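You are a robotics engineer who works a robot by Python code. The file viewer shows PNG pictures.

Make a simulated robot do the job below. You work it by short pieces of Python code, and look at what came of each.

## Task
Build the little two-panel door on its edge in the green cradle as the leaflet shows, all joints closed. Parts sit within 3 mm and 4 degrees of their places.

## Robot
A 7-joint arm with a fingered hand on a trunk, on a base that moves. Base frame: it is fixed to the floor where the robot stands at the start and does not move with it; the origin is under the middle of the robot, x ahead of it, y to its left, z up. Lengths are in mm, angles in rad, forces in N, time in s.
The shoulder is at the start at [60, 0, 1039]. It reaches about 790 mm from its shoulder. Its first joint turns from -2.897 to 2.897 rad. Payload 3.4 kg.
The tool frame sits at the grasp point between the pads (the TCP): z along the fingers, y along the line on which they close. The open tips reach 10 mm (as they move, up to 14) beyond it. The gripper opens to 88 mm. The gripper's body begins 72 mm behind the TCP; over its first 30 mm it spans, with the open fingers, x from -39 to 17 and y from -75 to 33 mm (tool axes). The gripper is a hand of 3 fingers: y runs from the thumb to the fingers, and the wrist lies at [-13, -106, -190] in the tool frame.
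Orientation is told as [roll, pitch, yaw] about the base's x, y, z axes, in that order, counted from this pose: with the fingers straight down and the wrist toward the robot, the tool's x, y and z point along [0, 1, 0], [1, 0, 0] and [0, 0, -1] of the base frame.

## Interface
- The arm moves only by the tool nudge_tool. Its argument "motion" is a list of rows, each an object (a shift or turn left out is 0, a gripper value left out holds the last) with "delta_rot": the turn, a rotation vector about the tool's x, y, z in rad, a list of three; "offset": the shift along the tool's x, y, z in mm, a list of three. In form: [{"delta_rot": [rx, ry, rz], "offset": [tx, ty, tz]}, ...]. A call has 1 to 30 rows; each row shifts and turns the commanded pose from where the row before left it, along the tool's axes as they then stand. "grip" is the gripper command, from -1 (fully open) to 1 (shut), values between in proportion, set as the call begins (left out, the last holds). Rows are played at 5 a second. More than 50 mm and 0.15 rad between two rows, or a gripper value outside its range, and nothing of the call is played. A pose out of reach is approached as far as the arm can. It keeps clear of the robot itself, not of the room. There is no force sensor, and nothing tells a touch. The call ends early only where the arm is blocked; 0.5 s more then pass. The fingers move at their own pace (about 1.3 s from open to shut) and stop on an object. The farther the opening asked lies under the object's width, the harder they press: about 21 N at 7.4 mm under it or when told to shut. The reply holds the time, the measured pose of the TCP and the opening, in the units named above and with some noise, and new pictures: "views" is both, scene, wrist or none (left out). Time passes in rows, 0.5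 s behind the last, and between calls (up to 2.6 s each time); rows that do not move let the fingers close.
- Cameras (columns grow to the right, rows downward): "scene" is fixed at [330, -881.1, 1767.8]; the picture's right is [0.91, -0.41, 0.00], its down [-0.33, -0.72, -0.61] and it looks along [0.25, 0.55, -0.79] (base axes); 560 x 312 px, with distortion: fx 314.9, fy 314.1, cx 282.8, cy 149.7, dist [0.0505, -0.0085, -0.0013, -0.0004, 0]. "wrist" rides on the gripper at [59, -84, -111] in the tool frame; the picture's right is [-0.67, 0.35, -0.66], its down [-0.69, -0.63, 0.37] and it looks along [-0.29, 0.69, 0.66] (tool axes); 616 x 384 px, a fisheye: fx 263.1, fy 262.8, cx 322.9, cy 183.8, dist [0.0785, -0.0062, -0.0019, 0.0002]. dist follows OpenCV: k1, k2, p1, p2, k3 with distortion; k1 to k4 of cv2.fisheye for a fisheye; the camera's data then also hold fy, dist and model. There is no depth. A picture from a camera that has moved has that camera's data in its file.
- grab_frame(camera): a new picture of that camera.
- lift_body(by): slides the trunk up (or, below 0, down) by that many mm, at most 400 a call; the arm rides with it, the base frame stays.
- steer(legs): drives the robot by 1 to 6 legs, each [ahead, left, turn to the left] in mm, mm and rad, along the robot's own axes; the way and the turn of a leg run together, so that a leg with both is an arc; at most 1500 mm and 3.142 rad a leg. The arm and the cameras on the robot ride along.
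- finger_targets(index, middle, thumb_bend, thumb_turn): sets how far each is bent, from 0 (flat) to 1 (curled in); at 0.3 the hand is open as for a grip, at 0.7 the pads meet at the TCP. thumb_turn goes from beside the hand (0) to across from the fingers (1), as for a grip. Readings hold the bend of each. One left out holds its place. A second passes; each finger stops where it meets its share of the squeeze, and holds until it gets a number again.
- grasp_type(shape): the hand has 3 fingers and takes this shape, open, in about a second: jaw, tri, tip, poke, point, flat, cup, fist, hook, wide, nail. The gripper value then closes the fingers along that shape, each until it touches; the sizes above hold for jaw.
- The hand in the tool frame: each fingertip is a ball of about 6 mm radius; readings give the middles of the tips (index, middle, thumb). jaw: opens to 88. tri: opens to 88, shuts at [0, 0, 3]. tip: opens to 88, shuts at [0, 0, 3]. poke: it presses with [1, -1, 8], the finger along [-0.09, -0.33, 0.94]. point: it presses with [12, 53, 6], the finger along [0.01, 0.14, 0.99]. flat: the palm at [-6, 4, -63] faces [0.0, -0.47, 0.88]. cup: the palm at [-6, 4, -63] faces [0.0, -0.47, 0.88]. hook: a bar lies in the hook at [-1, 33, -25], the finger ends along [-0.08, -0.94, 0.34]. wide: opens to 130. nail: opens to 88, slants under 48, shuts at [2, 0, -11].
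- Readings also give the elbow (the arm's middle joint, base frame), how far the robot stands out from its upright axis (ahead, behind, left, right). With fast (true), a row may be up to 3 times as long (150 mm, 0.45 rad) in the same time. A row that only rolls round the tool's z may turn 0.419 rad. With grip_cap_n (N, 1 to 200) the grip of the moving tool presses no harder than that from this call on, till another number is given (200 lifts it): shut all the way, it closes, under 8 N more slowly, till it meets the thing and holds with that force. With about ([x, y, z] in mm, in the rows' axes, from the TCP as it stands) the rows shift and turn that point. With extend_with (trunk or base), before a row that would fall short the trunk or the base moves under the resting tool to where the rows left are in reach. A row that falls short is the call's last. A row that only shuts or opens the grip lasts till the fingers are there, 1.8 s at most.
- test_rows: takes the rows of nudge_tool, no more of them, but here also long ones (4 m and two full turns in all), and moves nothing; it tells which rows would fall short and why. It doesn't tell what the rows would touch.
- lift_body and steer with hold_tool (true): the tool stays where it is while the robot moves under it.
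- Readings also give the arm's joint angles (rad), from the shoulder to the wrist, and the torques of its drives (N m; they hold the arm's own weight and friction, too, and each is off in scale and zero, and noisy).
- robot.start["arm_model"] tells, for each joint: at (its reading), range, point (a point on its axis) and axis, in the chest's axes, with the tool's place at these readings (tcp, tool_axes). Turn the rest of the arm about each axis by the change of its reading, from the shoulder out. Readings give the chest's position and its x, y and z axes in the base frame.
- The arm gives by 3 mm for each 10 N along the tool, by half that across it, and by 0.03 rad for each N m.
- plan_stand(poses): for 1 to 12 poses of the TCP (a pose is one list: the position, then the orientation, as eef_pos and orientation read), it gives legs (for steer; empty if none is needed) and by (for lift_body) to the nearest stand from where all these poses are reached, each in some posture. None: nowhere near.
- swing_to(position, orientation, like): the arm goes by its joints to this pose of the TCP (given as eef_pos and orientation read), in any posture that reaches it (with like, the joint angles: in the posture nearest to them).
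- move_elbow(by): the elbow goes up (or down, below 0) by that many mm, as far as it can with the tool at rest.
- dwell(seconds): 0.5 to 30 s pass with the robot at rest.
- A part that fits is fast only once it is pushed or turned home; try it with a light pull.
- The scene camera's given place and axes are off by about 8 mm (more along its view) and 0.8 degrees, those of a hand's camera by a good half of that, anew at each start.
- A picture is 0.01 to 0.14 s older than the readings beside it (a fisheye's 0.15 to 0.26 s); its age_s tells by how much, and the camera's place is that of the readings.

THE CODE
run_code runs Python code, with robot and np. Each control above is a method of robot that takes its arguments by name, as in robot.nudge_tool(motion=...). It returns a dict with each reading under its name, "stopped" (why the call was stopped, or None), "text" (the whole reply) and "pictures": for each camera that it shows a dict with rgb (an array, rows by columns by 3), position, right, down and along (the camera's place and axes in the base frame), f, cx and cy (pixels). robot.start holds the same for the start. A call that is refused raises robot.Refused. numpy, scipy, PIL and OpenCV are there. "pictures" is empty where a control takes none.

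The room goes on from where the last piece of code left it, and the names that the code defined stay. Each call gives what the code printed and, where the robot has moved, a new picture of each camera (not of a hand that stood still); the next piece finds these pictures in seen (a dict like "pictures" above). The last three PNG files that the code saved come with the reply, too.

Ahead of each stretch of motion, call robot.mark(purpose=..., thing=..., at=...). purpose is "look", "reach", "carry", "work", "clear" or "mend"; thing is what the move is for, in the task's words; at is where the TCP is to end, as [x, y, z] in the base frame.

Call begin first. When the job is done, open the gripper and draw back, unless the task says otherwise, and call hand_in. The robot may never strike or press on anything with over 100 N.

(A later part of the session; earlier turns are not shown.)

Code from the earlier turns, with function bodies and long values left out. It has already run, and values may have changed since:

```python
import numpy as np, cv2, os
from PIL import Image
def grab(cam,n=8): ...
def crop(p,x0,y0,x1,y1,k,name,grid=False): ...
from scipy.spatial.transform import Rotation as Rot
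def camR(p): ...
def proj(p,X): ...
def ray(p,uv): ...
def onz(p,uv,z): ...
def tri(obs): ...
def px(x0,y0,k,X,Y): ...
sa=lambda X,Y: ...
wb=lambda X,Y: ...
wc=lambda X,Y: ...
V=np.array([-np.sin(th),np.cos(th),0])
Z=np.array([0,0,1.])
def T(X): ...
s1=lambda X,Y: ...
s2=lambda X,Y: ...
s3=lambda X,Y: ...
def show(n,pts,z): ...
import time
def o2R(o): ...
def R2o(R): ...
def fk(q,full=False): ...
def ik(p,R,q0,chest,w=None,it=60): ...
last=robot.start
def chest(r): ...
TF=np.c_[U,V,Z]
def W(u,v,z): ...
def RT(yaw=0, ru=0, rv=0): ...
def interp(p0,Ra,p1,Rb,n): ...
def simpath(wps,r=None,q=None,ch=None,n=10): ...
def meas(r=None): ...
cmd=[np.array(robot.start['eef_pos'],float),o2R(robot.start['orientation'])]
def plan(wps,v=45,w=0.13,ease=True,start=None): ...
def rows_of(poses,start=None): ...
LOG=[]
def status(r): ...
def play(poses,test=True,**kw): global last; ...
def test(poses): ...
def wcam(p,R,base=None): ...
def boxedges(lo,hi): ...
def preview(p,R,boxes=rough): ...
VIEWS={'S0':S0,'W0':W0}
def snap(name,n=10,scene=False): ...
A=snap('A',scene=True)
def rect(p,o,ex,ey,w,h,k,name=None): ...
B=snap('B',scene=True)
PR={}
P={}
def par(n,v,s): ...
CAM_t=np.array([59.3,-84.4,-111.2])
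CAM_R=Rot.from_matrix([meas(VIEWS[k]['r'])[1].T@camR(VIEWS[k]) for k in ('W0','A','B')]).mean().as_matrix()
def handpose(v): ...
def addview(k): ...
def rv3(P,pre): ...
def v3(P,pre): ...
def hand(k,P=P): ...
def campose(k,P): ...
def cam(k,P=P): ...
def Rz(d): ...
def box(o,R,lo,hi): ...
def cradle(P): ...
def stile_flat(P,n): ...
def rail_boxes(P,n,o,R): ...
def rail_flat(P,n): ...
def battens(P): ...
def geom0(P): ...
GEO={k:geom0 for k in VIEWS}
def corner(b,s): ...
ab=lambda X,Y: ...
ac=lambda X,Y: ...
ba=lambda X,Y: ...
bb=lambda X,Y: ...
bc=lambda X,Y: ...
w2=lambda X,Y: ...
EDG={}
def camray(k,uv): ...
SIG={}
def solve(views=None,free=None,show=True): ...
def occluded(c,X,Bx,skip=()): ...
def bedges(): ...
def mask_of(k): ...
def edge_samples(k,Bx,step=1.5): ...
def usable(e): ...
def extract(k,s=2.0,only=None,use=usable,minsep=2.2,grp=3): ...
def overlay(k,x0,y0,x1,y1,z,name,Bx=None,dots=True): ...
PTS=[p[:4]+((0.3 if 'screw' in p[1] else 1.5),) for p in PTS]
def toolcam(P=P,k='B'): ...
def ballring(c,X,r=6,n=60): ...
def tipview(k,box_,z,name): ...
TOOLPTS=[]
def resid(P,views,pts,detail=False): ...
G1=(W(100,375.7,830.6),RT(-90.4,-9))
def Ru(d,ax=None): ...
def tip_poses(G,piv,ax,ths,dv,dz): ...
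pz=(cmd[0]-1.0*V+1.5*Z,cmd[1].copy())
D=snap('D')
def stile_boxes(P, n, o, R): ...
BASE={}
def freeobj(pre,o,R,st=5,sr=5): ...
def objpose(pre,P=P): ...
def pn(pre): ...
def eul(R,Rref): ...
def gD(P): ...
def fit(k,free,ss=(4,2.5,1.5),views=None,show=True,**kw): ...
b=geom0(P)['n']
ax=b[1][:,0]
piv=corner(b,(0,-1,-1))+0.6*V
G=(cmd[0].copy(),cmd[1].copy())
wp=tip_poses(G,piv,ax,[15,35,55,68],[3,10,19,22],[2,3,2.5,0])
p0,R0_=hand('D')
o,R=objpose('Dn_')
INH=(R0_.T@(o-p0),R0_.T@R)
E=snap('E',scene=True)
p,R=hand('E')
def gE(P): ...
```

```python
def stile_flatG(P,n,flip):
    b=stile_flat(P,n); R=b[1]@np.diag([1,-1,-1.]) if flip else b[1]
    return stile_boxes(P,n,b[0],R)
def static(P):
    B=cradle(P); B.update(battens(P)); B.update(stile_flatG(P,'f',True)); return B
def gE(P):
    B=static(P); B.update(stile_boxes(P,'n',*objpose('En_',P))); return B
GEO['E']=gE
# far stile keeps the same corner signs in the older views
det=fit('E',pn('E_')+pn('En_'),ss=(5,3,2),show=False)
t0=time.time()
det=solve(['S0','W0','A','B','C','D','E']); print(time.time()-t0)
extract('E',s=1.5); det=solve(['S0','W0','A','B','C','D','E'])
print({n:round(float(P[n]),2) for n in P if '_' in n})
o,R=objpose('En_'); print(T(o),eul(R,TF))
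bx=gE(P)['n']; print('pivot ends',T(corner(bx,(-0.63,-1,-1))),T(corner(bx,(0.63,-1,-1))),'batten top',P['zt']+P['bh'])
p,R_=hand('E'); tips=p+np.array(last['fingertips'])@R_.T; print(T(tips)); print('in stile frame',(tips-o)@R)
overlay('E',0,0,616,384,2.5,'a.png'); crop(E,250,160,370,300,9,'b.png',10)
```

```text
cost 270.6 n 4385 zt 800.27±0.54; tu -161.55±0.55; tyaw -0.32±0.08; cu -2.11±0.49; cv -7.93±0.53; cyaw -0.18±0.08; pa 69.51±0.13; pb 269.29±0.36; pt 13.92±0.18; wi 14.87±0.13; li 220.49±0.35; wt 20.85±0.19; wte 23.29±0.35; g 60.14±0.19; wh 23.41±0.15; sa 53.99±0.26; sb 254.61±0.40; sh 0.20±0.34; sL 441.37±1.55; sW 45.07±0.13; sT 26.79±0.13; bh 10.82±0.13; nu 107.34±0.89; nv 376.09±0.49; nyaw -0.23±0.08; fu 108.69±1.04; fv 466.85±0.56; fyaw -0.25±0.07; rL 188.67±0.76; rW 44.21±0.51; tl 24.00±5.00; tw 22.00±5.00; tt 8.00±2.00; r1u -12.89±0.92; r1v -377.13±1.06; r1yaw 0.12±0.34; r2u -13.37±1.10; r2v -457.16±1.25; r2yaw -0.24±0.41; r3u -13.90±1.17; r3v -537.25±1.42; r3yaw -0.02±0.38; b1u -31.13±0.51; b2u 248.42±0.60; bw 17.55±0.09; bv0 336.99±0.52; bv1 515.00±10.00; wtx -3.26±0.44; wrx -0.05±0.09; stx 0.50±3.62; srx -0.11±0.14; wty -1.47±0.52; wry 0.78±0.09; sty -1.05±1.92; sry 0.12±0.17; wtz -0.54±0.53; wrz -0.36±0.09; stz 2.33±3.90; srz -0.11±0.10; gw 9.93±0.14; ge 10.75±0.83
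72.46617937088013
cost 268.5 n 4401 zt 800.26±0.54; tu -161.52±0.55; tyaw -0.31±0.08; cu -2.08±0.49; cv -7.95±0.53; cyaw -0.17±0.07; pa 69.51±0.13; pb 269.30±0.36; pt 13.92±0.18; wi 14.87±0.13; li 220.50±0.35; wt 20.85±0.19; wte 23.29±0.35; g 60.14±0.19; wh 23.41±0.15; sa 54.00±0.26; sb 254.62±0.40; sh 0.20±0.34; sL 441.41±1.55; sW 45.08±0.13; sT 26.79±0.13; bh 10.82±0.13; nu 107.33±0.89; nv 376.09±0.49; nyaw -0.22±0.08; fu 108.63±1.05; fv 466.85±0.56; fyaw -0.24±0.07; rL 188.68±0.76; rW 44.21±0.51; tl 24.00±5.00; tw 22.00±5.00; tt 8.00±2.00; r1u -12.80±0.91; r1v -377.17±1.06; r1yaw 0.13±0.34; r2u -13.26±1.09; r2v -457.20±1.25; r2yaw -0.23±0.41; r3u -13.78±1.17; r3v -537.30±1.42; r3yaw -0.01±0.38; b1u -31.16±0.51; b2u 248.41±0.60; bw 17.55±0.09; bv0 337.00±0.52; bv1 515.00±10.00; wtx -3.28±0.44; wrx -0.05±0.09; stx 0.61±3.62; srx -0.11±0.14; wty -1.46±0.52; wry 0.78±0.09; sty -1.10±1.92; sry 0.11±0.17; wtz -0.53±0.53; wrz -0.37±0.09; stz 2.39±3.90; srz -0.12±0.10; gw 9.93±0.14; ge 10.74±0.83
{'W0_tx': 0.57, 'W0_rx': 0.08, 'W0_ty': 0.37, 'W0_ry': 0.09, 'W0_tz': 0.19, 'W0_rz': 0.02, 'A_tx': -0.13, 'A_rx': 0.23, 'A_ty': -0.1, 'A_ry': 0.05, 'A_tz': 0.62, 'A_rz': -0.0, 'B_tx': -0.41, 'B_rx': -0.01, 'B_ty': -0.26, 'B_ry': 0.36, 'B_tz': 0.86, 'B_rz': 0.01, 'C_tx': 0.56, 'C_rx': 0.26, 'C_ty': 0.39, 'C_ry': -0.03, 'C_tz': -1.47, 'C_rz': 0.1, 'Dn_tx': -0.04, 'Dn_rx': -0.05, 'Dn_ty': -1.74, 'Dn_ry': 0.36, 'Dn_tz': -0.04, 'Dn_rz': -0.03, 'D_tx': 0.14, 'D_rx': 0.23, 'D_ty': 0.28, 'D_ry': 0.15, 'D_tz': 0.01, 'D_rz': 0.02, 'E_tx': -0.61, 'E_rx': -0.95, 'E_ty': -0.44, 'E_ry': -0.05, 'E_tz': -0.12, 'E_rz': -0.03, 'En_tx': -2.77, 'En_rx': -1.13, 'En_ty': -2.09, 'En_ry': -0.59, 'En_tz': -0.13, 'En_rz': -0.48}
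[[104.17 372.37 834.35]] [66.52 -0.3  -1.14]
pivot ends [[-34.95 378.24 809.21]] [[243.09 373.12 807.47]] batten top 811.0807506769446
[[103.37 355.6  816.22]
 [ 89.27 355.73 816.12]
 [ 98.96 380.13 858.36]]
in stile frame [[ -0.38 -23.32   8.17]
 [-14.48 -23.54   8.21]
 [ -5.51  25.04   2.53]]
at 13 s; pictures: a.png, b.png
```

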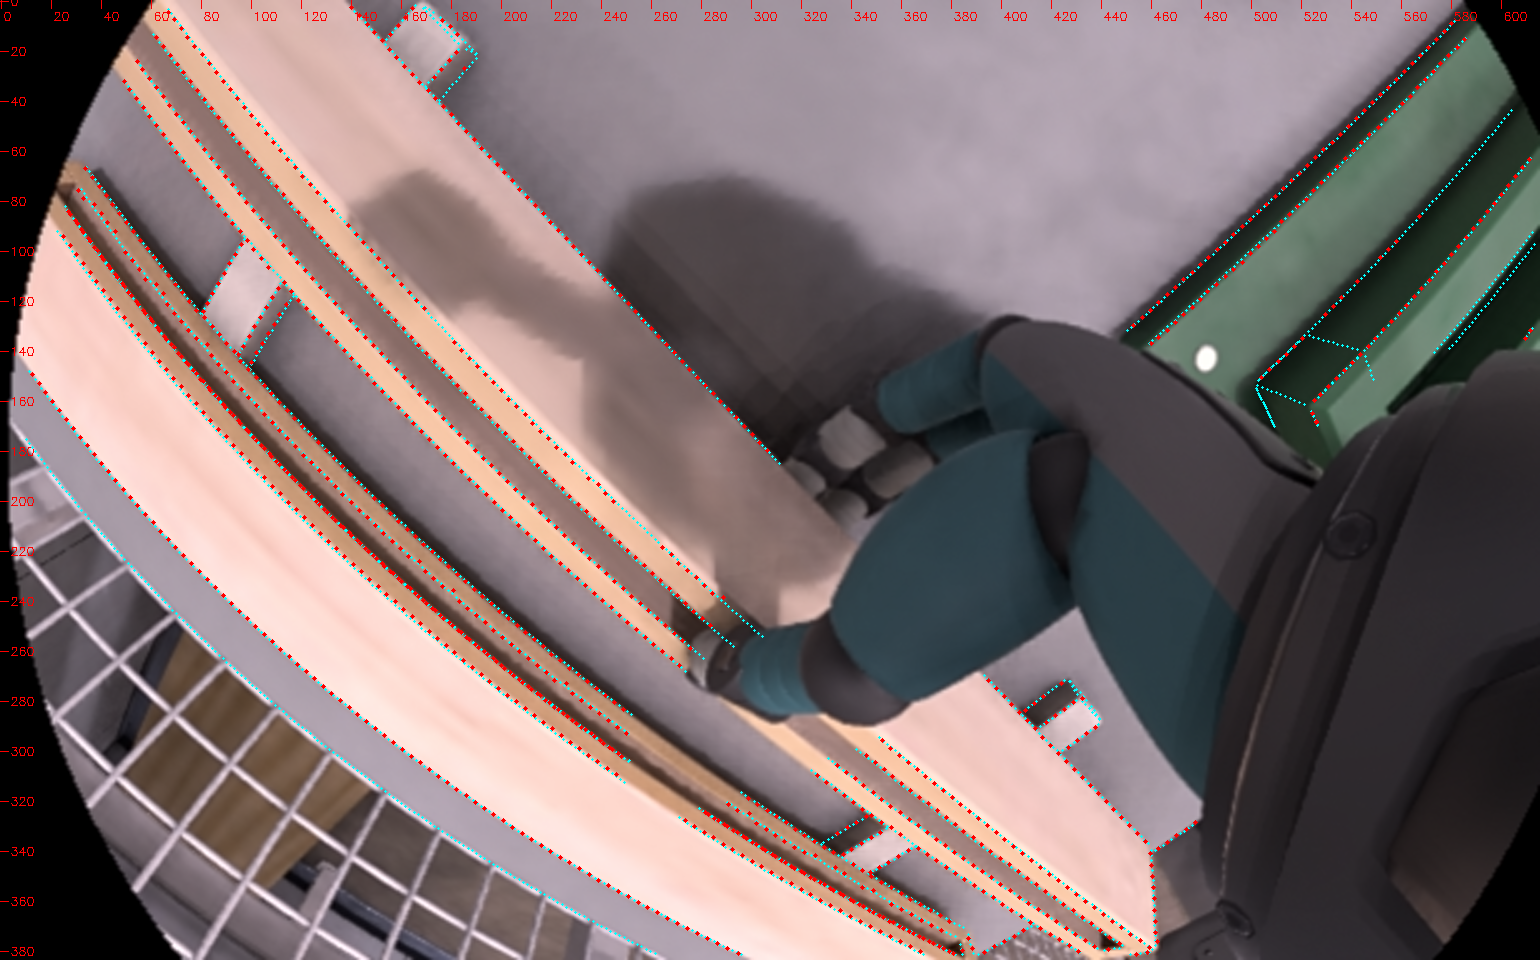

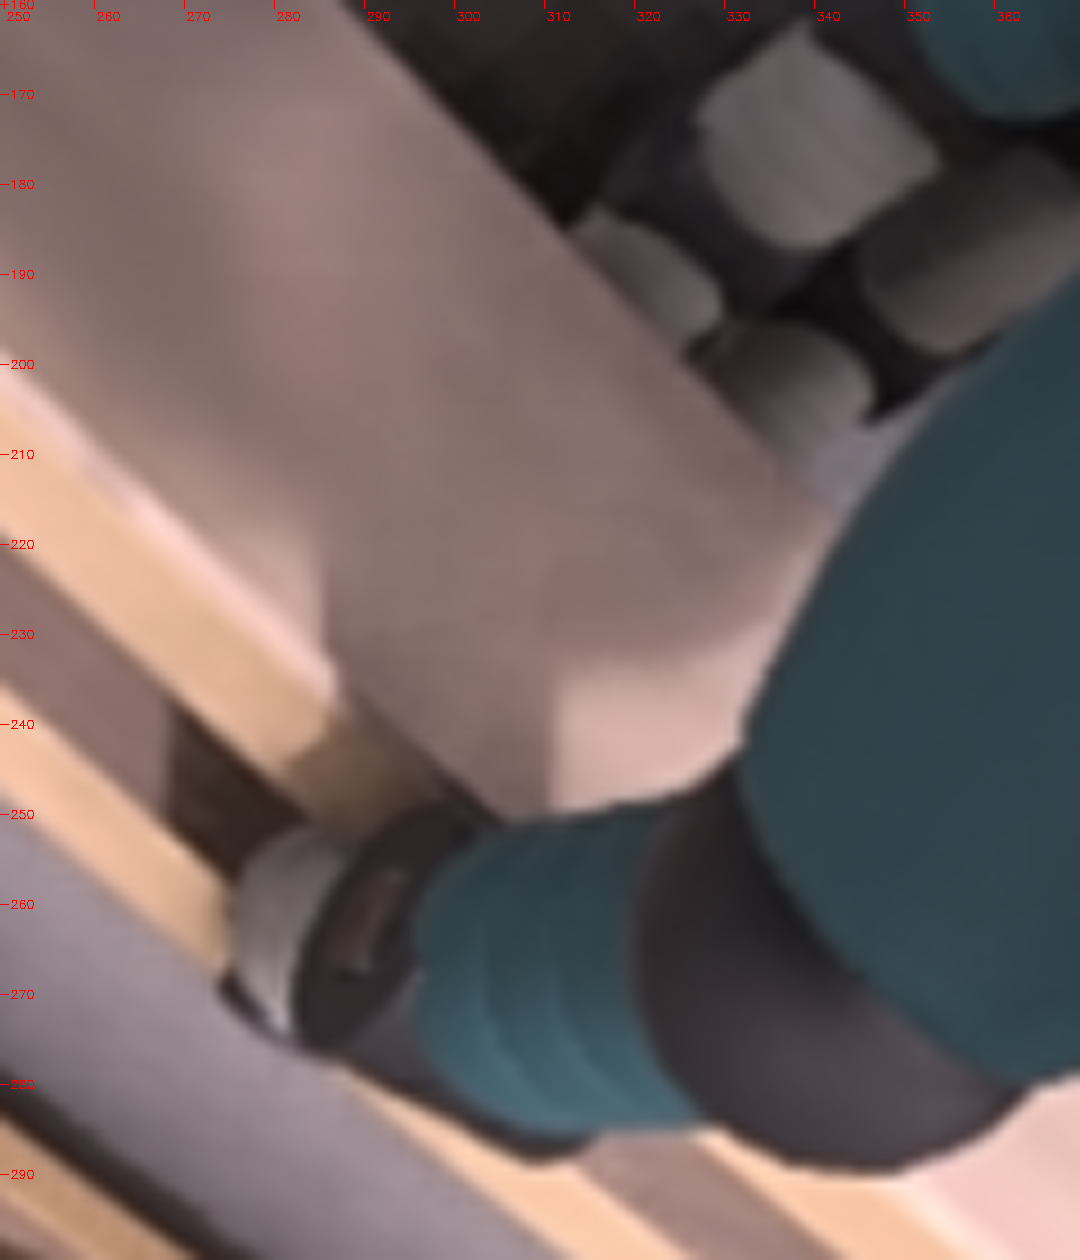

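```python
E2,rr=grab('wrist',10); print(rr['taken'],E2['age_s'],E2['position'],E['position'],E2['along'].tolist(),E['along'].tolist())
d=np.abs(E2['rgb']-E['rgb']).mean(2); print(d.mean())
d2=np.abs(seen['wrist']['rgb']-E['rgb']).mean(2); print(d2.mean())
Image.fromarray(np.clip(d*6,0,255).astype(np.uint8)).resize((1232,768)).save('a.png')
```

```text
0.204 [583.3 216.4 967.9] [583.3 216.4 967.9] [-0.3293, 0.1193, -0.9367] [-0.3293, 0.1193, -0.9367]
0.37830535
2.7184994
at 13 s; pictures: a.png
```

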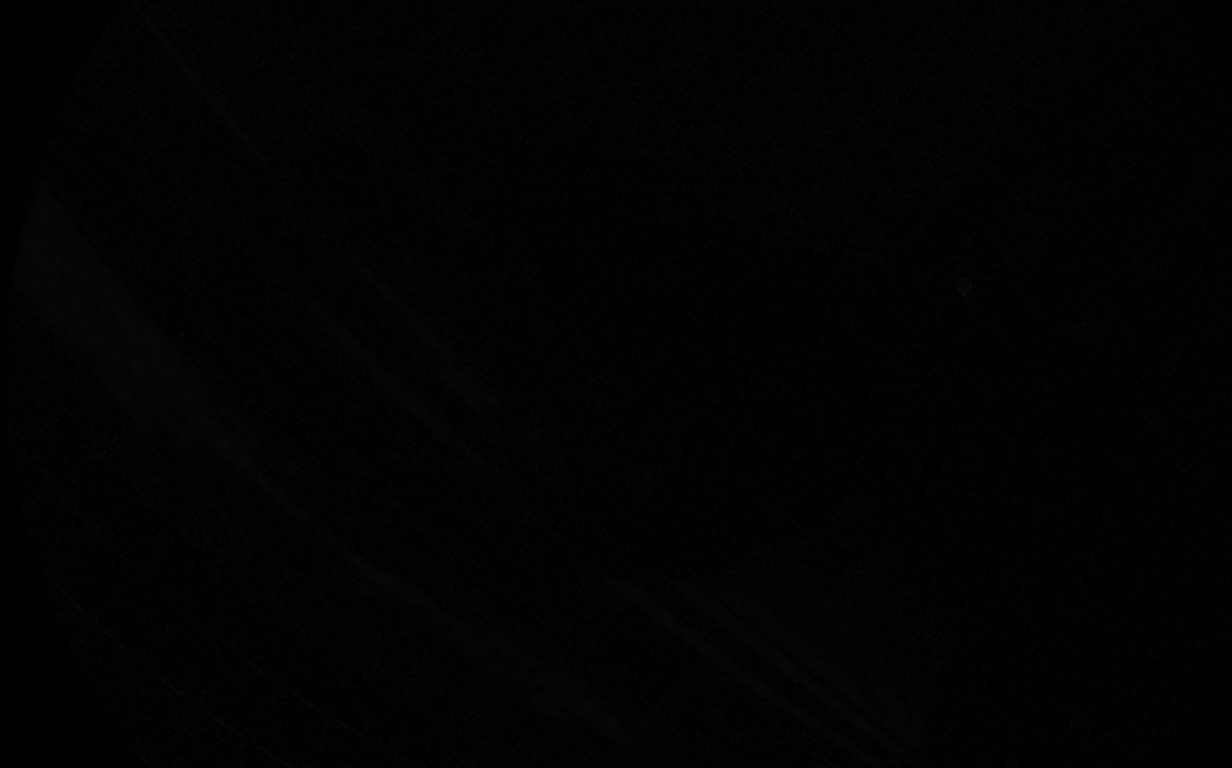

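```python
def rest(s=0.5):
    global last
    last=robot.dwell(seconds=s); LOG.append(last); status(last); return last
rest()
F=snap('F'); 
d=np.abs(F['rgb']-E['rgb']).mean(2); print(d.mean())
Image.fromarray(np.clip(d*6,0,255).astype(np.uint8)).resize((1232,768)).save('a.png')
```

```text
t 13.2 stopped None tcp(T) [101.56 363.71 839.1 ] err(T) [ 1.82 -0.72  1.1 ] rot err deg [-0.21  0.07  0.04] width 33.8 bend [0.53, 0.53, 0.55, 1.0]
  q [0.374, 1.269, 1.18, 1.332, -0.81, 1.1, 2.0] tq [-0.07, -10.86, 4.33, -2.11, 0.17, 0.08, -0.1] elbow [-186.  125. 1103.] chest [-0.1, 0.6, 1038.2] tips [[4.2, 23.7, 3.9], [-8.6, 23.9, 3.8], [0.1, -25.9, 2.6]]
6.90692
at 13 s; pictures: scene, wrist, a.png
```

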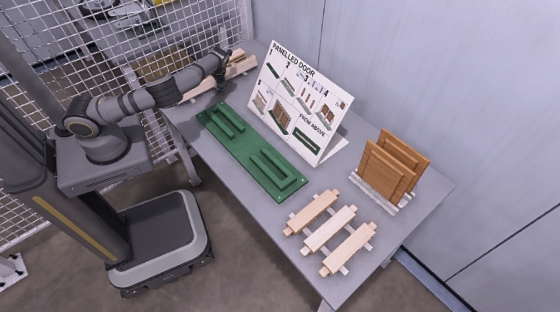

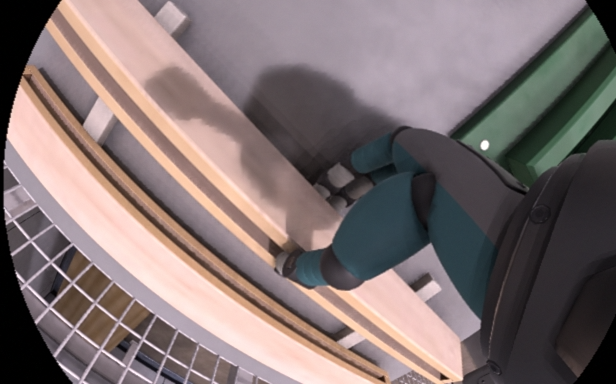

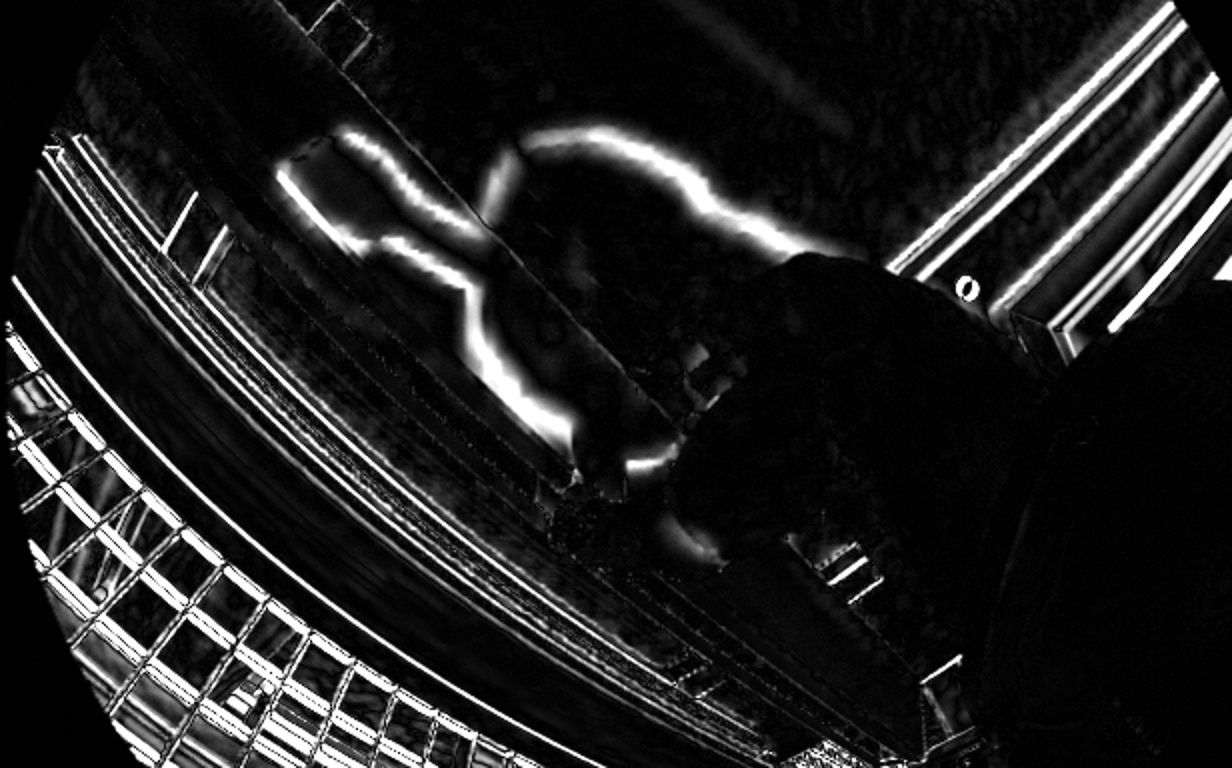

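```python
import math
def rod(x,y,z):
    t=math.sqrt(x*x+y*y+z*z)
    if t<1e-12: return np.eye(3)
    x/=t;y/=t;z/=t; c=math.cos(t); s=math.sin(t); C=1-c
    return np.array([[c+x*x*C,x*y*C-z*s,x*z*C+y*s],[y*x*C+z*s,c+y*y*C,y*z*C-x*s],[z*x*C-y*s,z*y*C+x*s,c+z*z*C]])
D2R=math.pi/180
def rv3(P,pre): return rod(P[pre+'x']*D2R,P[pre+'y']*D2R,P[pre+'z']*D2R)
def hand(k,P=P):
    v=VIEWS[k]; p,R=v['hp']
    if 'step' in v:
        l=P[k+'_lag']; p=p-l*v['step'][0]; R=rod(*(-l*v['step'][1]))@R
    return p+v3(P,k+'_t'),rv3(P,k+'_r')@R
st0=(np.array(robot.start['eef_pos'],float),o2R(robot.start['orientation']))
for k,pl in (('A',plan([(W(-130,50,1030),RT(-35))],start=st0)),('B',plan([(W(-30,260,985),RT(-68)),(W(55,388,915),RT(-90,-5))],start=A['cmd'])),('C',plan([(W(95,379,870),RT(-90.4,-9)),G1],v=25,start=B['cmd'])),('E',plan(wp,v=20,w=0.11,start=D['cmd']))):
    VIEWS[k]['step']=(pl[-1][0]-pl[-2][0],Rot.from_matrix(pl[-1][1]@pl[-2][1].T).as_rotvec()); par(k+'_lag',0.3,0.3); print(k,VIEWS[k]['step'][0],np.degrees(VIEWS[k]['step'][1]))
class Track(dict):
    def __getitem__(s,k): s.used.add(k); return dict.__getitem__(s,k)
def compile_view(k):
    ed=EDG.get(k,[]); pts=[(b,s,camray(k,uv)[0],sg) for kk,b,s,uv,sg in PTS if kk==k]
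    names=sorted({e[0] for e in ed}|{p[0] for p in pts}); ix={n:i for i,n in enumerate(names)}
    c=dict(names=names,f=VIEWS[k]['f'])
    if ed:
        c.update(eb=np.array([ix[e[0]] for e in ed]),sA=np.array([e[1] for e in ed],float),sB=np.array([e[2] for e in ed],float),rays=np.vstack([e[3] for e in ed]),ei=np.concatenate([[i]*len(e[3]) for i,e in enumerate(ed)]),sg=np.concatenate([[e[4]]*len(e[3]) for e in ed]))
    if pts: c.update(pb=np.array([ix[p[0]] for p in pts]),ps=np.array([p[1] for p in pts],float),pr=np.array([p[2] for p in pts]),psg=np.array([p[3] for p in pts]))
    return c
def vres(k,cv,Q):
    if k=='TOOL':
        c=CAM_t+v3(Q,'wt'); M=CAM_R@rv3(Q,'wr'); o=[]
        for X,rr,sg in TOOLPTS:
            d=M.T@(X-c); o.append((d/np.linalg.norm(d)-rr)*263/sg)
        return np.concatenate(o)
    Bx=GEO[k](Q); c,M=campose(k,Q); out=[]
    o=np.array([Bx[n][0] for n in cv['names']])-c; RH=np.array([Bx[n][1]*Bx[n][2] for n in cv['names']])
    if 'eb' in cv:
        a=o[cv['eb']]+np.einsum('nij,nj->ni',RH[cv['eb']],cv['sA']); b=o[cv['eb']]+np.einsum('nij,nj->ni',RH[cv['eb']],cv['sB'])
        n=np.cross(a,b)@M; n/=np.linalg.norm(n,axis=1)[:,None]
        out.append((n[cv['ei']]*cv['rays']).sum(1)*cv['f']/cv['sg'])
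    if 'pb' in cv:
        d=(o[cv['pb']]+np.einsum('nij,nj->ni',RH[cv['pb']],cv['ps']))@M; d/=np.linalg.norm(d,axis=1)[:,None]
        out.append(((d-cv['pr'])*cv['f']/cv['psg'][:,None]).ravel())
    return np.concatenate(out)
def solve(views=None,free=None,show=True,iters=8):
    views=list(views or GEO); CV={k:compile_view(k) for k in views}; CV['TOOL']=None; views=views+['TOOL']; dep={}
    for k in views:
        Q=Track(P); Q.used=set(); vres(k,CV[k],Q); dep[k]=Q.used
    allu=set().union(*dep.values()); names=[n for n in (free or P) if n in allu]
    mu=np.array([PR[n][0] for n in names],float); sg=np.array([PR[n][1] for n in names],float); x=(np.array([P[n] for n in names])-mu)/sg
    for it in range(iters):
        H=np.eye(len(x)); g=x.copy(); cost=0.5*x@x; nres=0; Js=[]
        for k in views:
            e=vres(k,CV[k],P); J=np.zeros((len(e),len(x)))
            for j,n in enumerate(names):
                if n in dep[k]:
                    Q=dict(P); Q[n]+=1e-3*sg[j]; J[:,j]=(vres(k,CV[k],Q)-e)/1e-3
            Js.append((J,e))
        Jall=np.vstack([a for a,b in Js]); eall=np.concatenate([b for a,b in Js]); dx=np.zeros(len(x))
        for irls in range(8):
            el=eall+Jall@dx; w=1/(1+el*el/2.25); H=np.eye(len(x))+Jall.T@(Jall*w[:,None]); dx=-np.linalg.solve(H,x+Jall.T@(w*eall))
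        x=x+dx; P.update(zip(names,(mu+x*sg).tolist()))
        if np.abs(dx).max()<0.02: break
    SIG.update(zip(names,np.sqrt(np.diag(np.linalg.inv(H)))*sg)); cost=0.5*x@x+0.5*(2.25*np.log1p(el*el/2.25)).sum()
    if show: print('cost %.1f n %d:'%(cost,len(el)),'; '.join('%s %.2f±%.2f'%(n,P[n],SIG[n]) for n in names if show=='all' or '_' not in n))
    det=[]
    for k in views[:-1]:
        e=vres(k,CV[k],P); cv=CV[k]
        for i,ed in enumerate(EDG.get(k,[])):
            r_=e[:len(cv['ei'])][cv['ei']==i]*ed[4]; det.append((k,ed[0],ed[1],ed[2],len(r_),round(float(np.median(r_)),2),round(float(r_.std()),2)))
    return det
addview('F'); freeobj('Fn_',*objpose('En_'),3,3)
def gF(P):
    B=static(P); B.update(stile_boxes(P,'n',*objpose('Fn_',P))); return B
GEO['F']=gF
det=fit('F',pn('F_')+pn('Fn_'),ss=(4,2,1.5),show=False)
t0=time.time(); CAL=['S0','W0','A','B','C','D','F']
det=solve(CAL); print(time.time()-t0)
print({n:round(float(P[n]),2) for n in P if '_' in n})
o,R=objpose('Fn_'); print(T(o),eul(R,TF))
bx=gF(P)['n']; print('pivot ends',T(corner(bx,(-0.63,-1,-1))),T(corner(bx,(0.63,-1,-1))),'batten top',P['zt']+P['bh'])
p,R_=hand('F'); tips=p+np.array(last['fingertips'])@R_.T; print(T(tips)); print('in stile frame',(tips-o)@R)
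```

```text
A [10.48 11.18 -6.03] [ 0.    0.01 -1.01]
B [ 5.32 14.1  -8.54] [-0.47 -0.24 -2.2 ]
C [ 0.45 -0.44 -9.28] [0.04 0.01 0.  ]
E [ 0.21 -0.76 -1.11] [2.3  0.65 0.  ]
cost 248.6 n 4286: zt 800.27±0.59; tu -162.23±0.58; tyaw -0.36±0.08; cu -2.80±0.51; cv -8.03±0.57; cyaw -0.24±0.08; pa 69.54±0.14; pb 269.36±0.38; pt 13.90±0.18; wi 14.87±0.13; li 220.50±0.36; wt 20.82±0.19; wte 23.30±0.34; g 60.12±0.20; wh 23.48±0.15; sa 53.99±0.26; sb 254.67±0.42; sh 0.23±0.34; sL 441.53±1.53; sW 45.09±0.13; sT 26.79±0.13; bh 10.81±0.12; nu 106.99±0.88; nv 375.98±0.49; nyaw -0.29±0.08; fu 107.74±1.02; fv 466.77±0.56; fyaw -0.32±0.07; rL 188.60±0.75; rW 44.21±0.50; tl 24.00±5.00; tw 22.00±5.00; tt 8.00±2.00; r1u -13.94±0.94; r1v -377.17±1.11; r1yaw 0.07±0.34; r2u -14.46±1.10; r2v -457.19±1.30; r2yaw -0.28±0.40; r3u -15.07±1.17; r3v -537.23±1.46; r3yaw -0.08±0.38; b1u -31.41±0.53; b2u 248.27±0.60; bw 17.53±0.09; bv0 336.98±0.53; bv1 515.00±10.00; wtx -3.06±0.45; wrx -0.21±0.09; stx -0.24±3.57; srx -0.11±0.14; wty -1.12±0.52; wry 0.68±0.09; sty -1.28±1.96; sry 0.12±0.16; wtz -1.09±0.54; wrz -0.39±0.09; stz 1.99±3.84; srz -0.06±0.10; gw 9.95±0.14; ge 10.85±0.73
1.6595733165740967
{'W0_tx': 0.32, 'W0_rx': 0.09, 'W0_ty': 0.24, 'W0_ry': -0.01, 'W0_tz': 0.4, 'W0_rz': 0.03, 'A_tx': 0.16, 'A_rx': 0.2, 'A_ty': 0.09, 'A_ry': -0.03, 'A_tz': 0.31, 'A_rz': -0.04, 'B_tx': -0.44, 'B_rx': -0.2, 'B_ty': 0.21, 'B_ry': 0.3, 'B_tz': 0.26, 'B_rz': -0.1, 'C_tx': 0.25, 'C_rx': 0.08, 'C_ty': 0.2, 'C_ry': -0.07, 'C_tz': -0.26, 'C_rz': 0.09, 'Dn_tx': -0.15, 'Dn_rx': -0.04, 'Dn_ty': -1.82, 'Dn_ry': 0.38, 'Dn_tz': -0.01, 'Dn_rz': -0.11, 'D_tx': -0.11, 'D_rx': 0.06, 'D_ty': 0.03, 'D_ry': 0.12, 'D_tz': -0.23, 'D_rz': 0.01, 'E_tx': -0.61, 'E_rx': -0.95, 'E_ty': -0.44, 'E_ry': -0.05, 'E_tz': -0.12, 'E_rz': -0.03,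 'En_tx': -2.77, 'En_rx': -1.13, 'En_ty': -2.09, 'En_ry': -0.59, 'En_tz': -0.13, 'En_rz': -0.48, 'A_lag': 0.06, 'B_lag': 0.05, 'C_lag': -0.16, 'E_lag': 0.3, 'F_tx': -0.15, 'F_rx': -0.16, 'F_ty': -0.57, 'F_ry': 0.01, 'F_tz': -0.47, 'F_rz': 0.01, 'Fn_tx': -0.98, 'Fn_rx': 0.97, 'Fn_ty': -0.39, 'Fn_ry': -0.06, 'Fn_tz': 0.13, 'Fn_rz': 0.04}
[[103.19 372.12 834.05]] [67.49 -0.38 -1.14]
pivot ends [[-35.93 378.53 808.82]] [[242.18 373.2  807.37]] batten top 811.085176811266
[[103.76 355.53 815.77]
 [ 90.96 355.44 815.66]
 [ 99.86 380.31 858.77]]
in stile frame [[  0.99 -23.23   8.32]
 [-11.81 -23.53   8.56]
 [ -3.61  25.93   1.95]]
at 13 s; pictures: none, as the robot has not moved
```

```python
robot.mark(purpose='work',thing='bottom stile',at=list(cmd[0]))
last=robot.finger_targets(index=0.495,middle=0.495,thumb_bend=0.40); LOG.append(last); status(last)
Gv=snap('G'); addview('G'); freeobj('Gn_',*objpose('Fn_'),4,6)
def mk(pre,stat=static,n='n'):
    def g(P):
        B=stat(P); B.update(stile_boxes(P,n,*objpose(pre,P))); return B
    return g
GEO['G']=mk('Gn_')
overlay('G',0,0,616,384,2.5,'a.png')
```

```text
t 14.6 stopped None tcp(T) [ 99.66 364.69 837.  ] err(T) [-0.09  0.25 -1.  ] rot err deg [-0.33  0.13  0.14] width 55.5 bend [0.49, 0.55, 0.4, 1.0]
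  q [0.374, 1.269, 1.178, 1.333, -0.81, 1.098, 2.0] tq [0.25, -11.28, 4.57, -1.86, 0.23, -0.16, -0.12] elbow [-186.  125. 1103.] chest [-0.1, 0.5, 1038.2] tips [[3.8, 29.6, 3.5], [-9.2, 22.1, 4.1], [-4.4, -41.4, 1.9]]
at 15 s; pictures: scene, wrist, a.png
```

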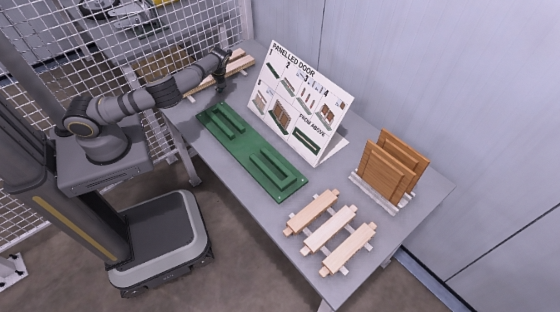

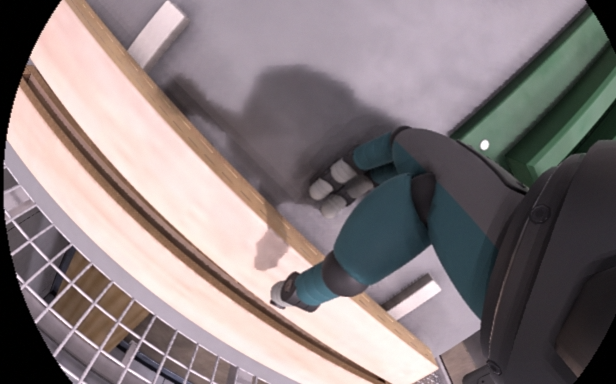

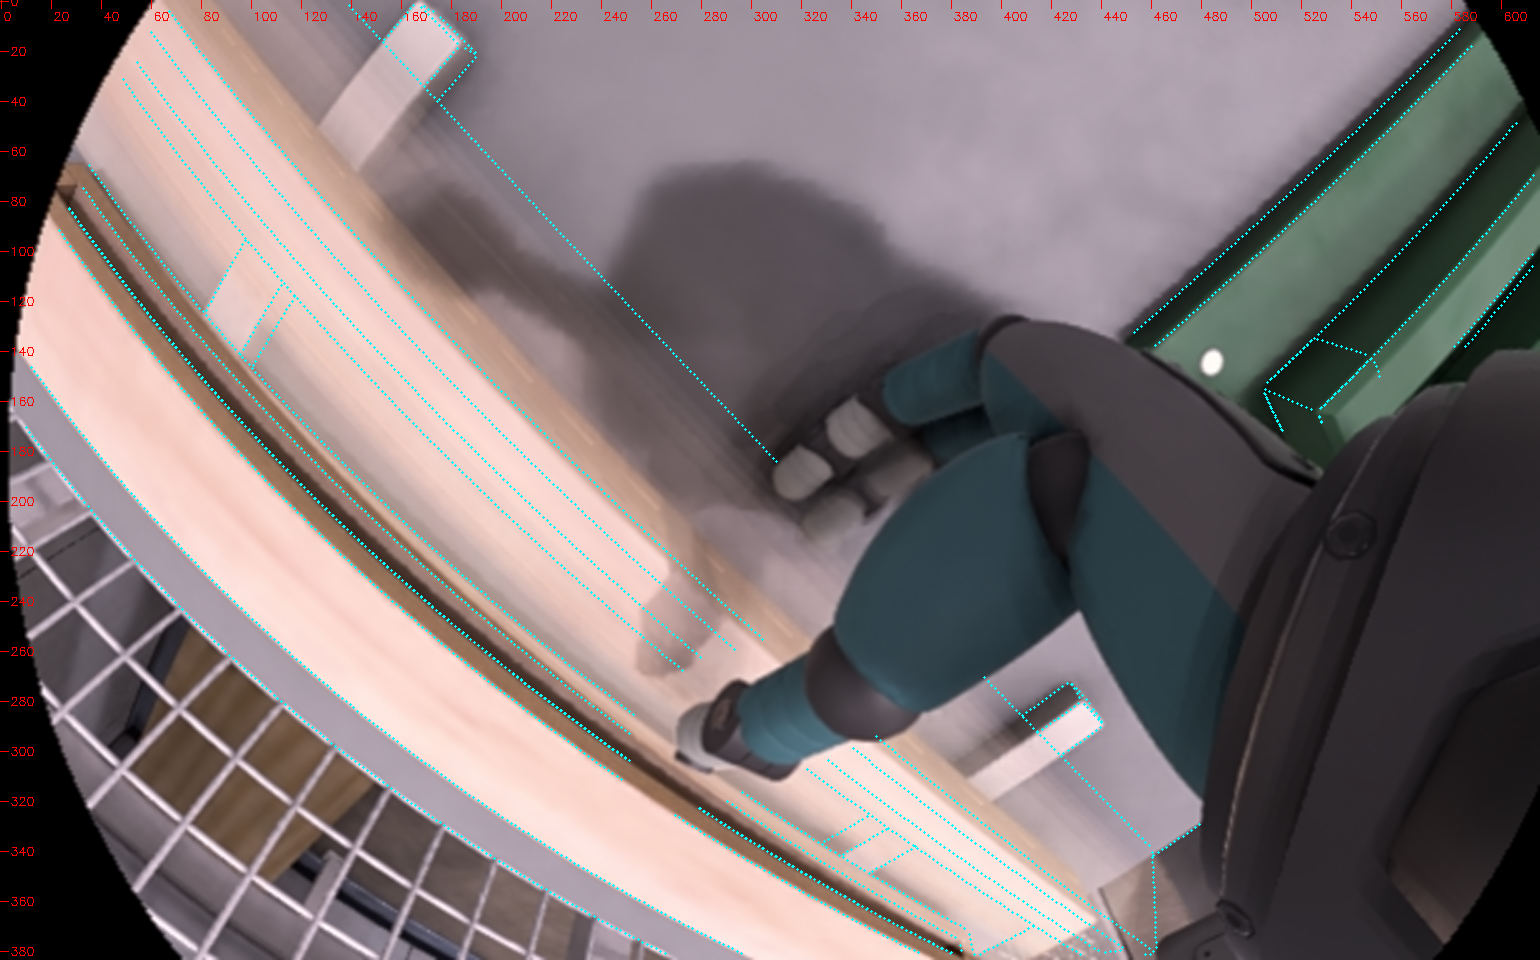

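```python
rest()
H=snap('H',scene=True); addview('H')
b=geom0(P)['n']; freeobj('Hn_',b[0]+25*V,b[1],(6,10,0.2),(0.1,0.05,3))
GEO['H']=mk('Hn_'); GEO.pop('G')
overlay('H',0,0,616,384,2.5,'a.png')
```

```text
t 15.4 stopped None tcp(T) [ 99.63 364.59 837.  ] err(T) [-0.12  0.16 -1.  ] rot err deg [-0.33  0.13  0.14] width 54.5 bend [0.49, 0.49, 0.41, 1.0]
  q [0.374, 1.269, 1.178, 1.333, -0.81, 1.1, 2.0] tq [-0.18, -10.85, 4.55, -2.11, 0.22, -0.13, -0.11] elbow [-186.  125. 1103.] chest [-0.1, 0.5, 1038.2] tips [[3.8, 29.6, 3.5], [-9.2, 28.3, 4.1], [-5.2, -38.5, 2.3]]
at 15 s; pictures: scene, wrist, a.png
```

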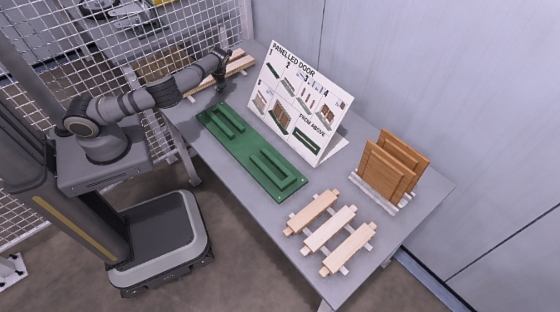

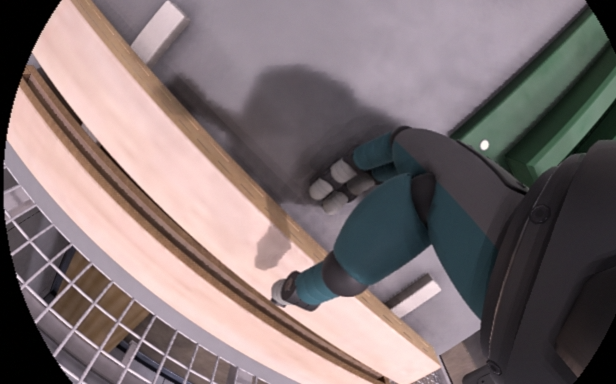

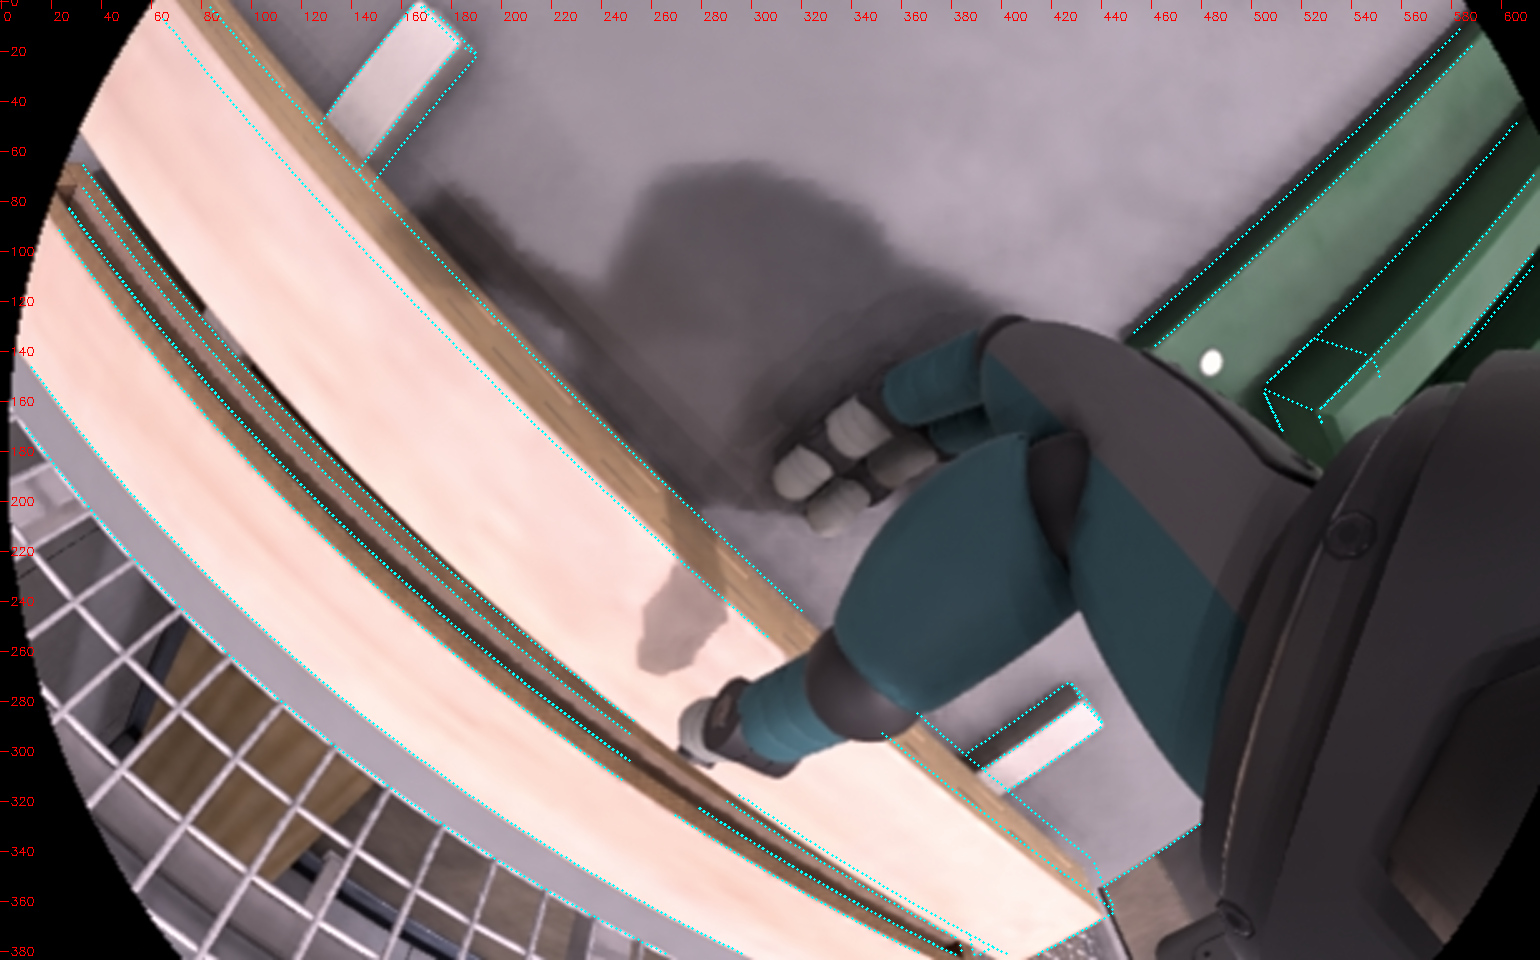

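```python
P['Hn_ty']=-2; P['Hn_rz']=-0.8
det=fit('H',pn('H_')+pn('Hn_'),ss=(4,2.5,1.5))
CAL=['S0','W0','A','B','C','D','F','H']; det=solve(CAL)
o,R=objpose('Hn_'); print(T(o),eul(R,TF))
print([d for d in det if d[0]=='H' and d[1][0] in 'nf'])
overlay('H',0,0,616,384,2.5,'a.png')
for r_ in LOG[-6:]: print(r_['t'],r_['width'],r_['bend'],r_['fingertips'])
```

```text
cost 32.4 n 957: H_tx 0.15±0.08; H_ty -0.19±0.13; H_tz 0.04±0.06; H_rx -0.12±0.06; H_ry 0.06±0.03; H_rz -0.04±0.03; Hn_tx -0.04±0.69; Hn_ty -0.53±0.18; Hn_tz -0.08±0.18; Hn_rx 0.05±0.09; Hn_ry 0.01±0.05; Hn_rz -1.58±0.06
cost 276.4 n 5225: zt 800.59±0.39; tu -162.19±0.56; tyaw -0.37±0.08; cu -2.82±0.49; cv -7.95±0.53; cyaw -0.23±0.07; pa 69.54±0.14; pb 269.37±0.36; pt 13.99±0.16; wi 14.87±0.13; li 220.51±0.35; wt 20.85±0.19; wte 23.30±0.33; g 60.12±0.19; wh 23.47±0.13; sa 54.02±0.26; sb 254.67±0.40; sh 0.20±0.34; sL 441.87±1.52; sW 45.19±0.12; sT 26.70±0.12; bh 10.78±0.11; nu 106.92±0.85; nv 376.00±0.41; nyaw -0.31±0.07; fu 107.95±0.96; fv 466.95±0.48; fyaw -0.32±0.07; rL 188.74±0.74; rW 44.22±0.50; tl 24.00±5.00; tw 22.00±5.00; tt 8.00±2.00; r1u -13.94±0.89; r1v -377.14±1.08; r1yaw 0.05±0.34; r2u -14.39±1.06; r2v -457.18±1.27; r2yaw -0.30±0.40; r3u -15.00±1.12; r3v -537.30±1.43; r3yaw -0.08±0.37; b1u -31.46±0.49; b2u 248.49±0.55; bw 17.57±0.08; bv0 337.06±0.44; bv1 515.00±10.00; wtx -2.93±0.40; wrx -0.20±0.08; stx -0.57±3.55; srx -0.13±0.14; wty -1.39±0.45; wry 0.69±0.08; sty -0.98±1.94; sry 0.14±0.16; wtz -1.36±0.44; wrz -0.35±0.09; stz 3.09±3.81; srz -0.06±0.10; gw 10.15±0.12; ge 10.80±0.62
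[[106.5  400.77 824.44]] [ 0.05  0.01 -1.88]
[('H', 'f', (-1, -1, -1), (1, -1, -1), 83, -0.05, 0.15), ('H', 'f', (-1, 1, -1), (1, 1, -1), 95, 0.36, 0.12), ('H', 'f', (-1, 1, 1), (1, 1, 1), 28, -0.38, 0.26), ('H', 'f', (-1, 1, -1), (-1, 1, 1), 1, -0.06, 0.0), ('H', 'fG', (-1, -1, -1), (1, -1, -1), 96, -0.13, 0.15), ('H', 'fG', (-1, 1, -1), (1, 1, -1), 96, -0.35, 0.14), ('H', 'fG', (-1, 1, 1), (1, 1, 1), 76, 0.32, 0.09), ('H', 'fG', (-1, 1, -1), (-1, 1, 1), 1, 0.04, 0.0), ('H', 'n', (-1, -1, -1), (1, -1, -1), 89, -0.39, 0.23), ('H', 'n', (-1, -1, 1), (1, -1, 1), 99, 0.15, 0.16), ('H', 'n', (-1, 1, 1), (1, 1, 1), 64, 0.02, 0.13), ('H', 'n', (-1, -1, 1), (-1, 1, 1), 7, -0.01, 0.08)]
8.3 59.0 [0.44, 0.43, 0.43, 0.99] [[5.5, 34.7, 2.8], [-8.0, 35.0, 2.7], [0.0, -34.6, 3.0]]
9.7 37.6 [0.54, 0.53, 0.52, 1.0] [[4.4, 23.6, 3.1], [-8.8, 23.9, 2.6], [0.3, -27.1, 2.5]]
12.7 33.8 [0.53, 0.53, 0.55, 1.0] [[4.2, 23.7, 3.9], [-9.9, 23.8, 4.0], [-0.5, -25.0, 2.2]]
13.2 33.8 [0.53, 0.53, 0.55, 1.0] [[4.2, 23.7, 3.9], [-8.6, 23.9, 3.8], [0.1, -25.9, 2.6]]
14.6 55.5 [0.49, 0.55, 0.4, 1.0] [[3.8, 29.6, 3.5], [-9.2, 22.1, 4.1], [-4.4, -41.4, 1.9]]
15.4 54.5 [0.49, 0.49, 0.41, 1.0] [[3.8, 29.6, 3.5], [-9.2, 28.3, 4.1], [-5.2, -38.5, 2.3]]
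at 15 s; pictures: a.png
```

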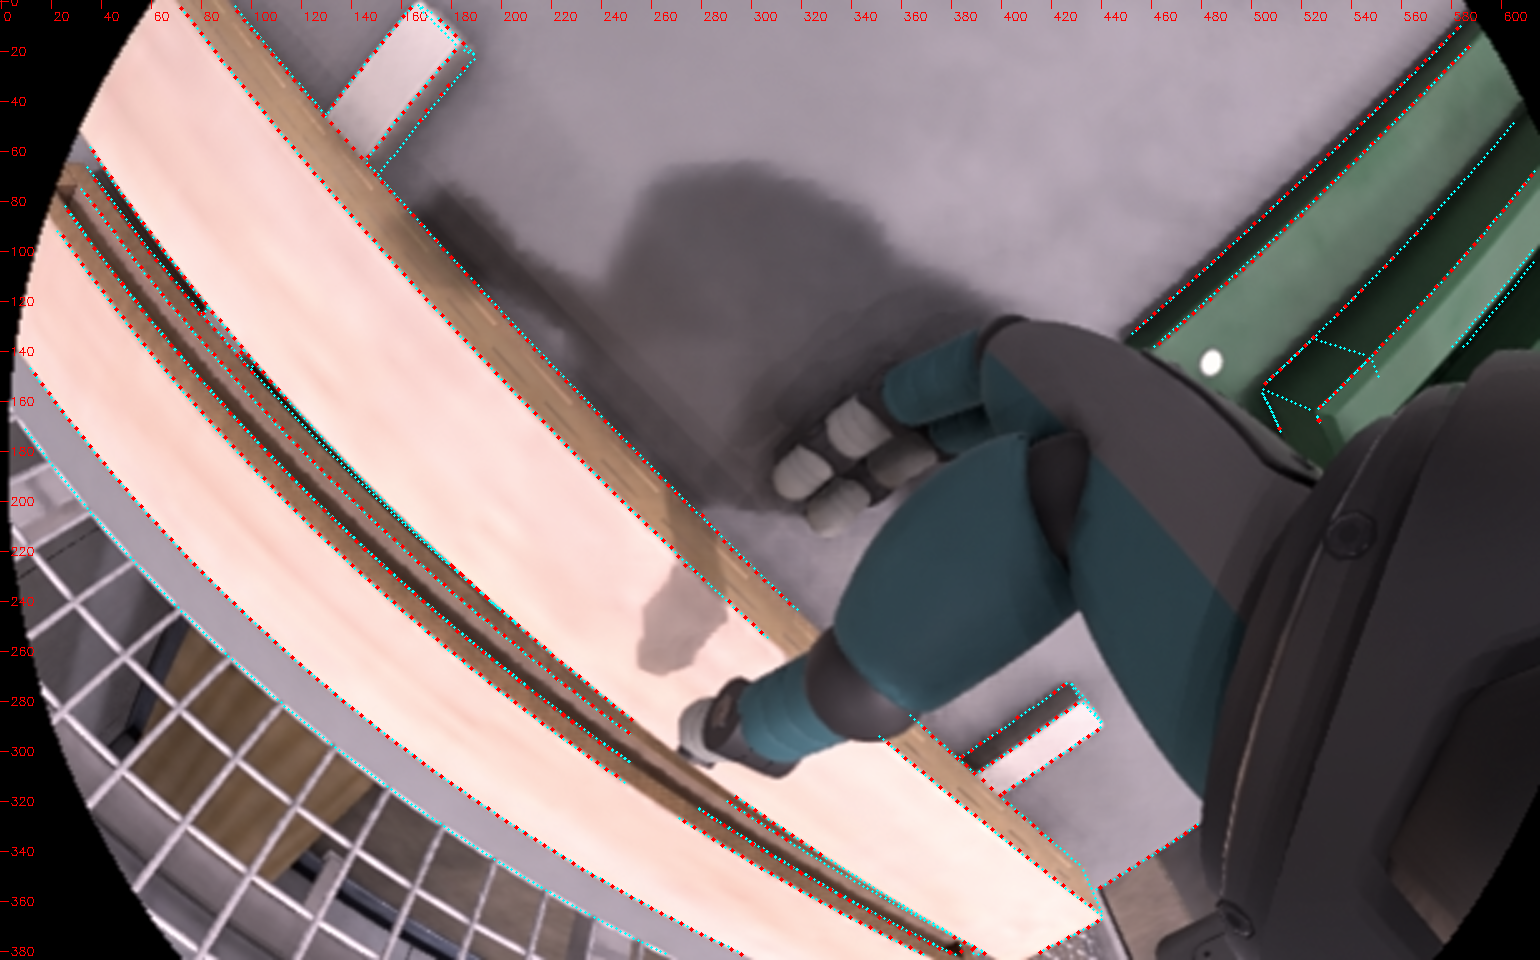

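```python
ims=[]
for k in ('C','D','H'):
    im=rect(toolcam(k=k),np.array([0. if k!='H' else -4,-65,-50]),np.array([0,1.,0]),np.array([0,0,1.]),55,70,9)
    for y in range(-60,-10,10): cv2.line(im,((y+65)*9,0),((y+65)*9,880),(255,255,0),1); cv2.putText(im,str(y),((y+65)*9+2,12),0,0.45,(255,0,0))
    for z in range(-50,20,10): cv2.line(im,(0,(z+50)*9),(1200,(z+50)*9),(255,255,0),1); cv2.putText(im,str(z),(2,(z+50)*9+14),0,0.45,(255,0,0))
    t_=VIEWS[k]['r']['fingertips'][2]; cv2.circle(im,(int((t_[1]+65)*9),int((t_[2]+50)*9)),54,(0,255,255),1)
    ims.append(im)
Image.fromarray(np.hstack(ims)).save('a.png')
ims=[]
for k in ('A','B','D','H'):
    v=dict(VIEWS[k]); v['rgb']=255*(np.clip(v['rgb'],0,255)/255)**0.6
    ims.append(crop(v,300,120,420,220,6.5,'b.png',10))
Image.fromarray(np.vstack([np.hstack(ims[:2]),np.hstack(ims[2:])])).save('b.png')
```

```text
at 15 s; pictures: a.png, b.png
```

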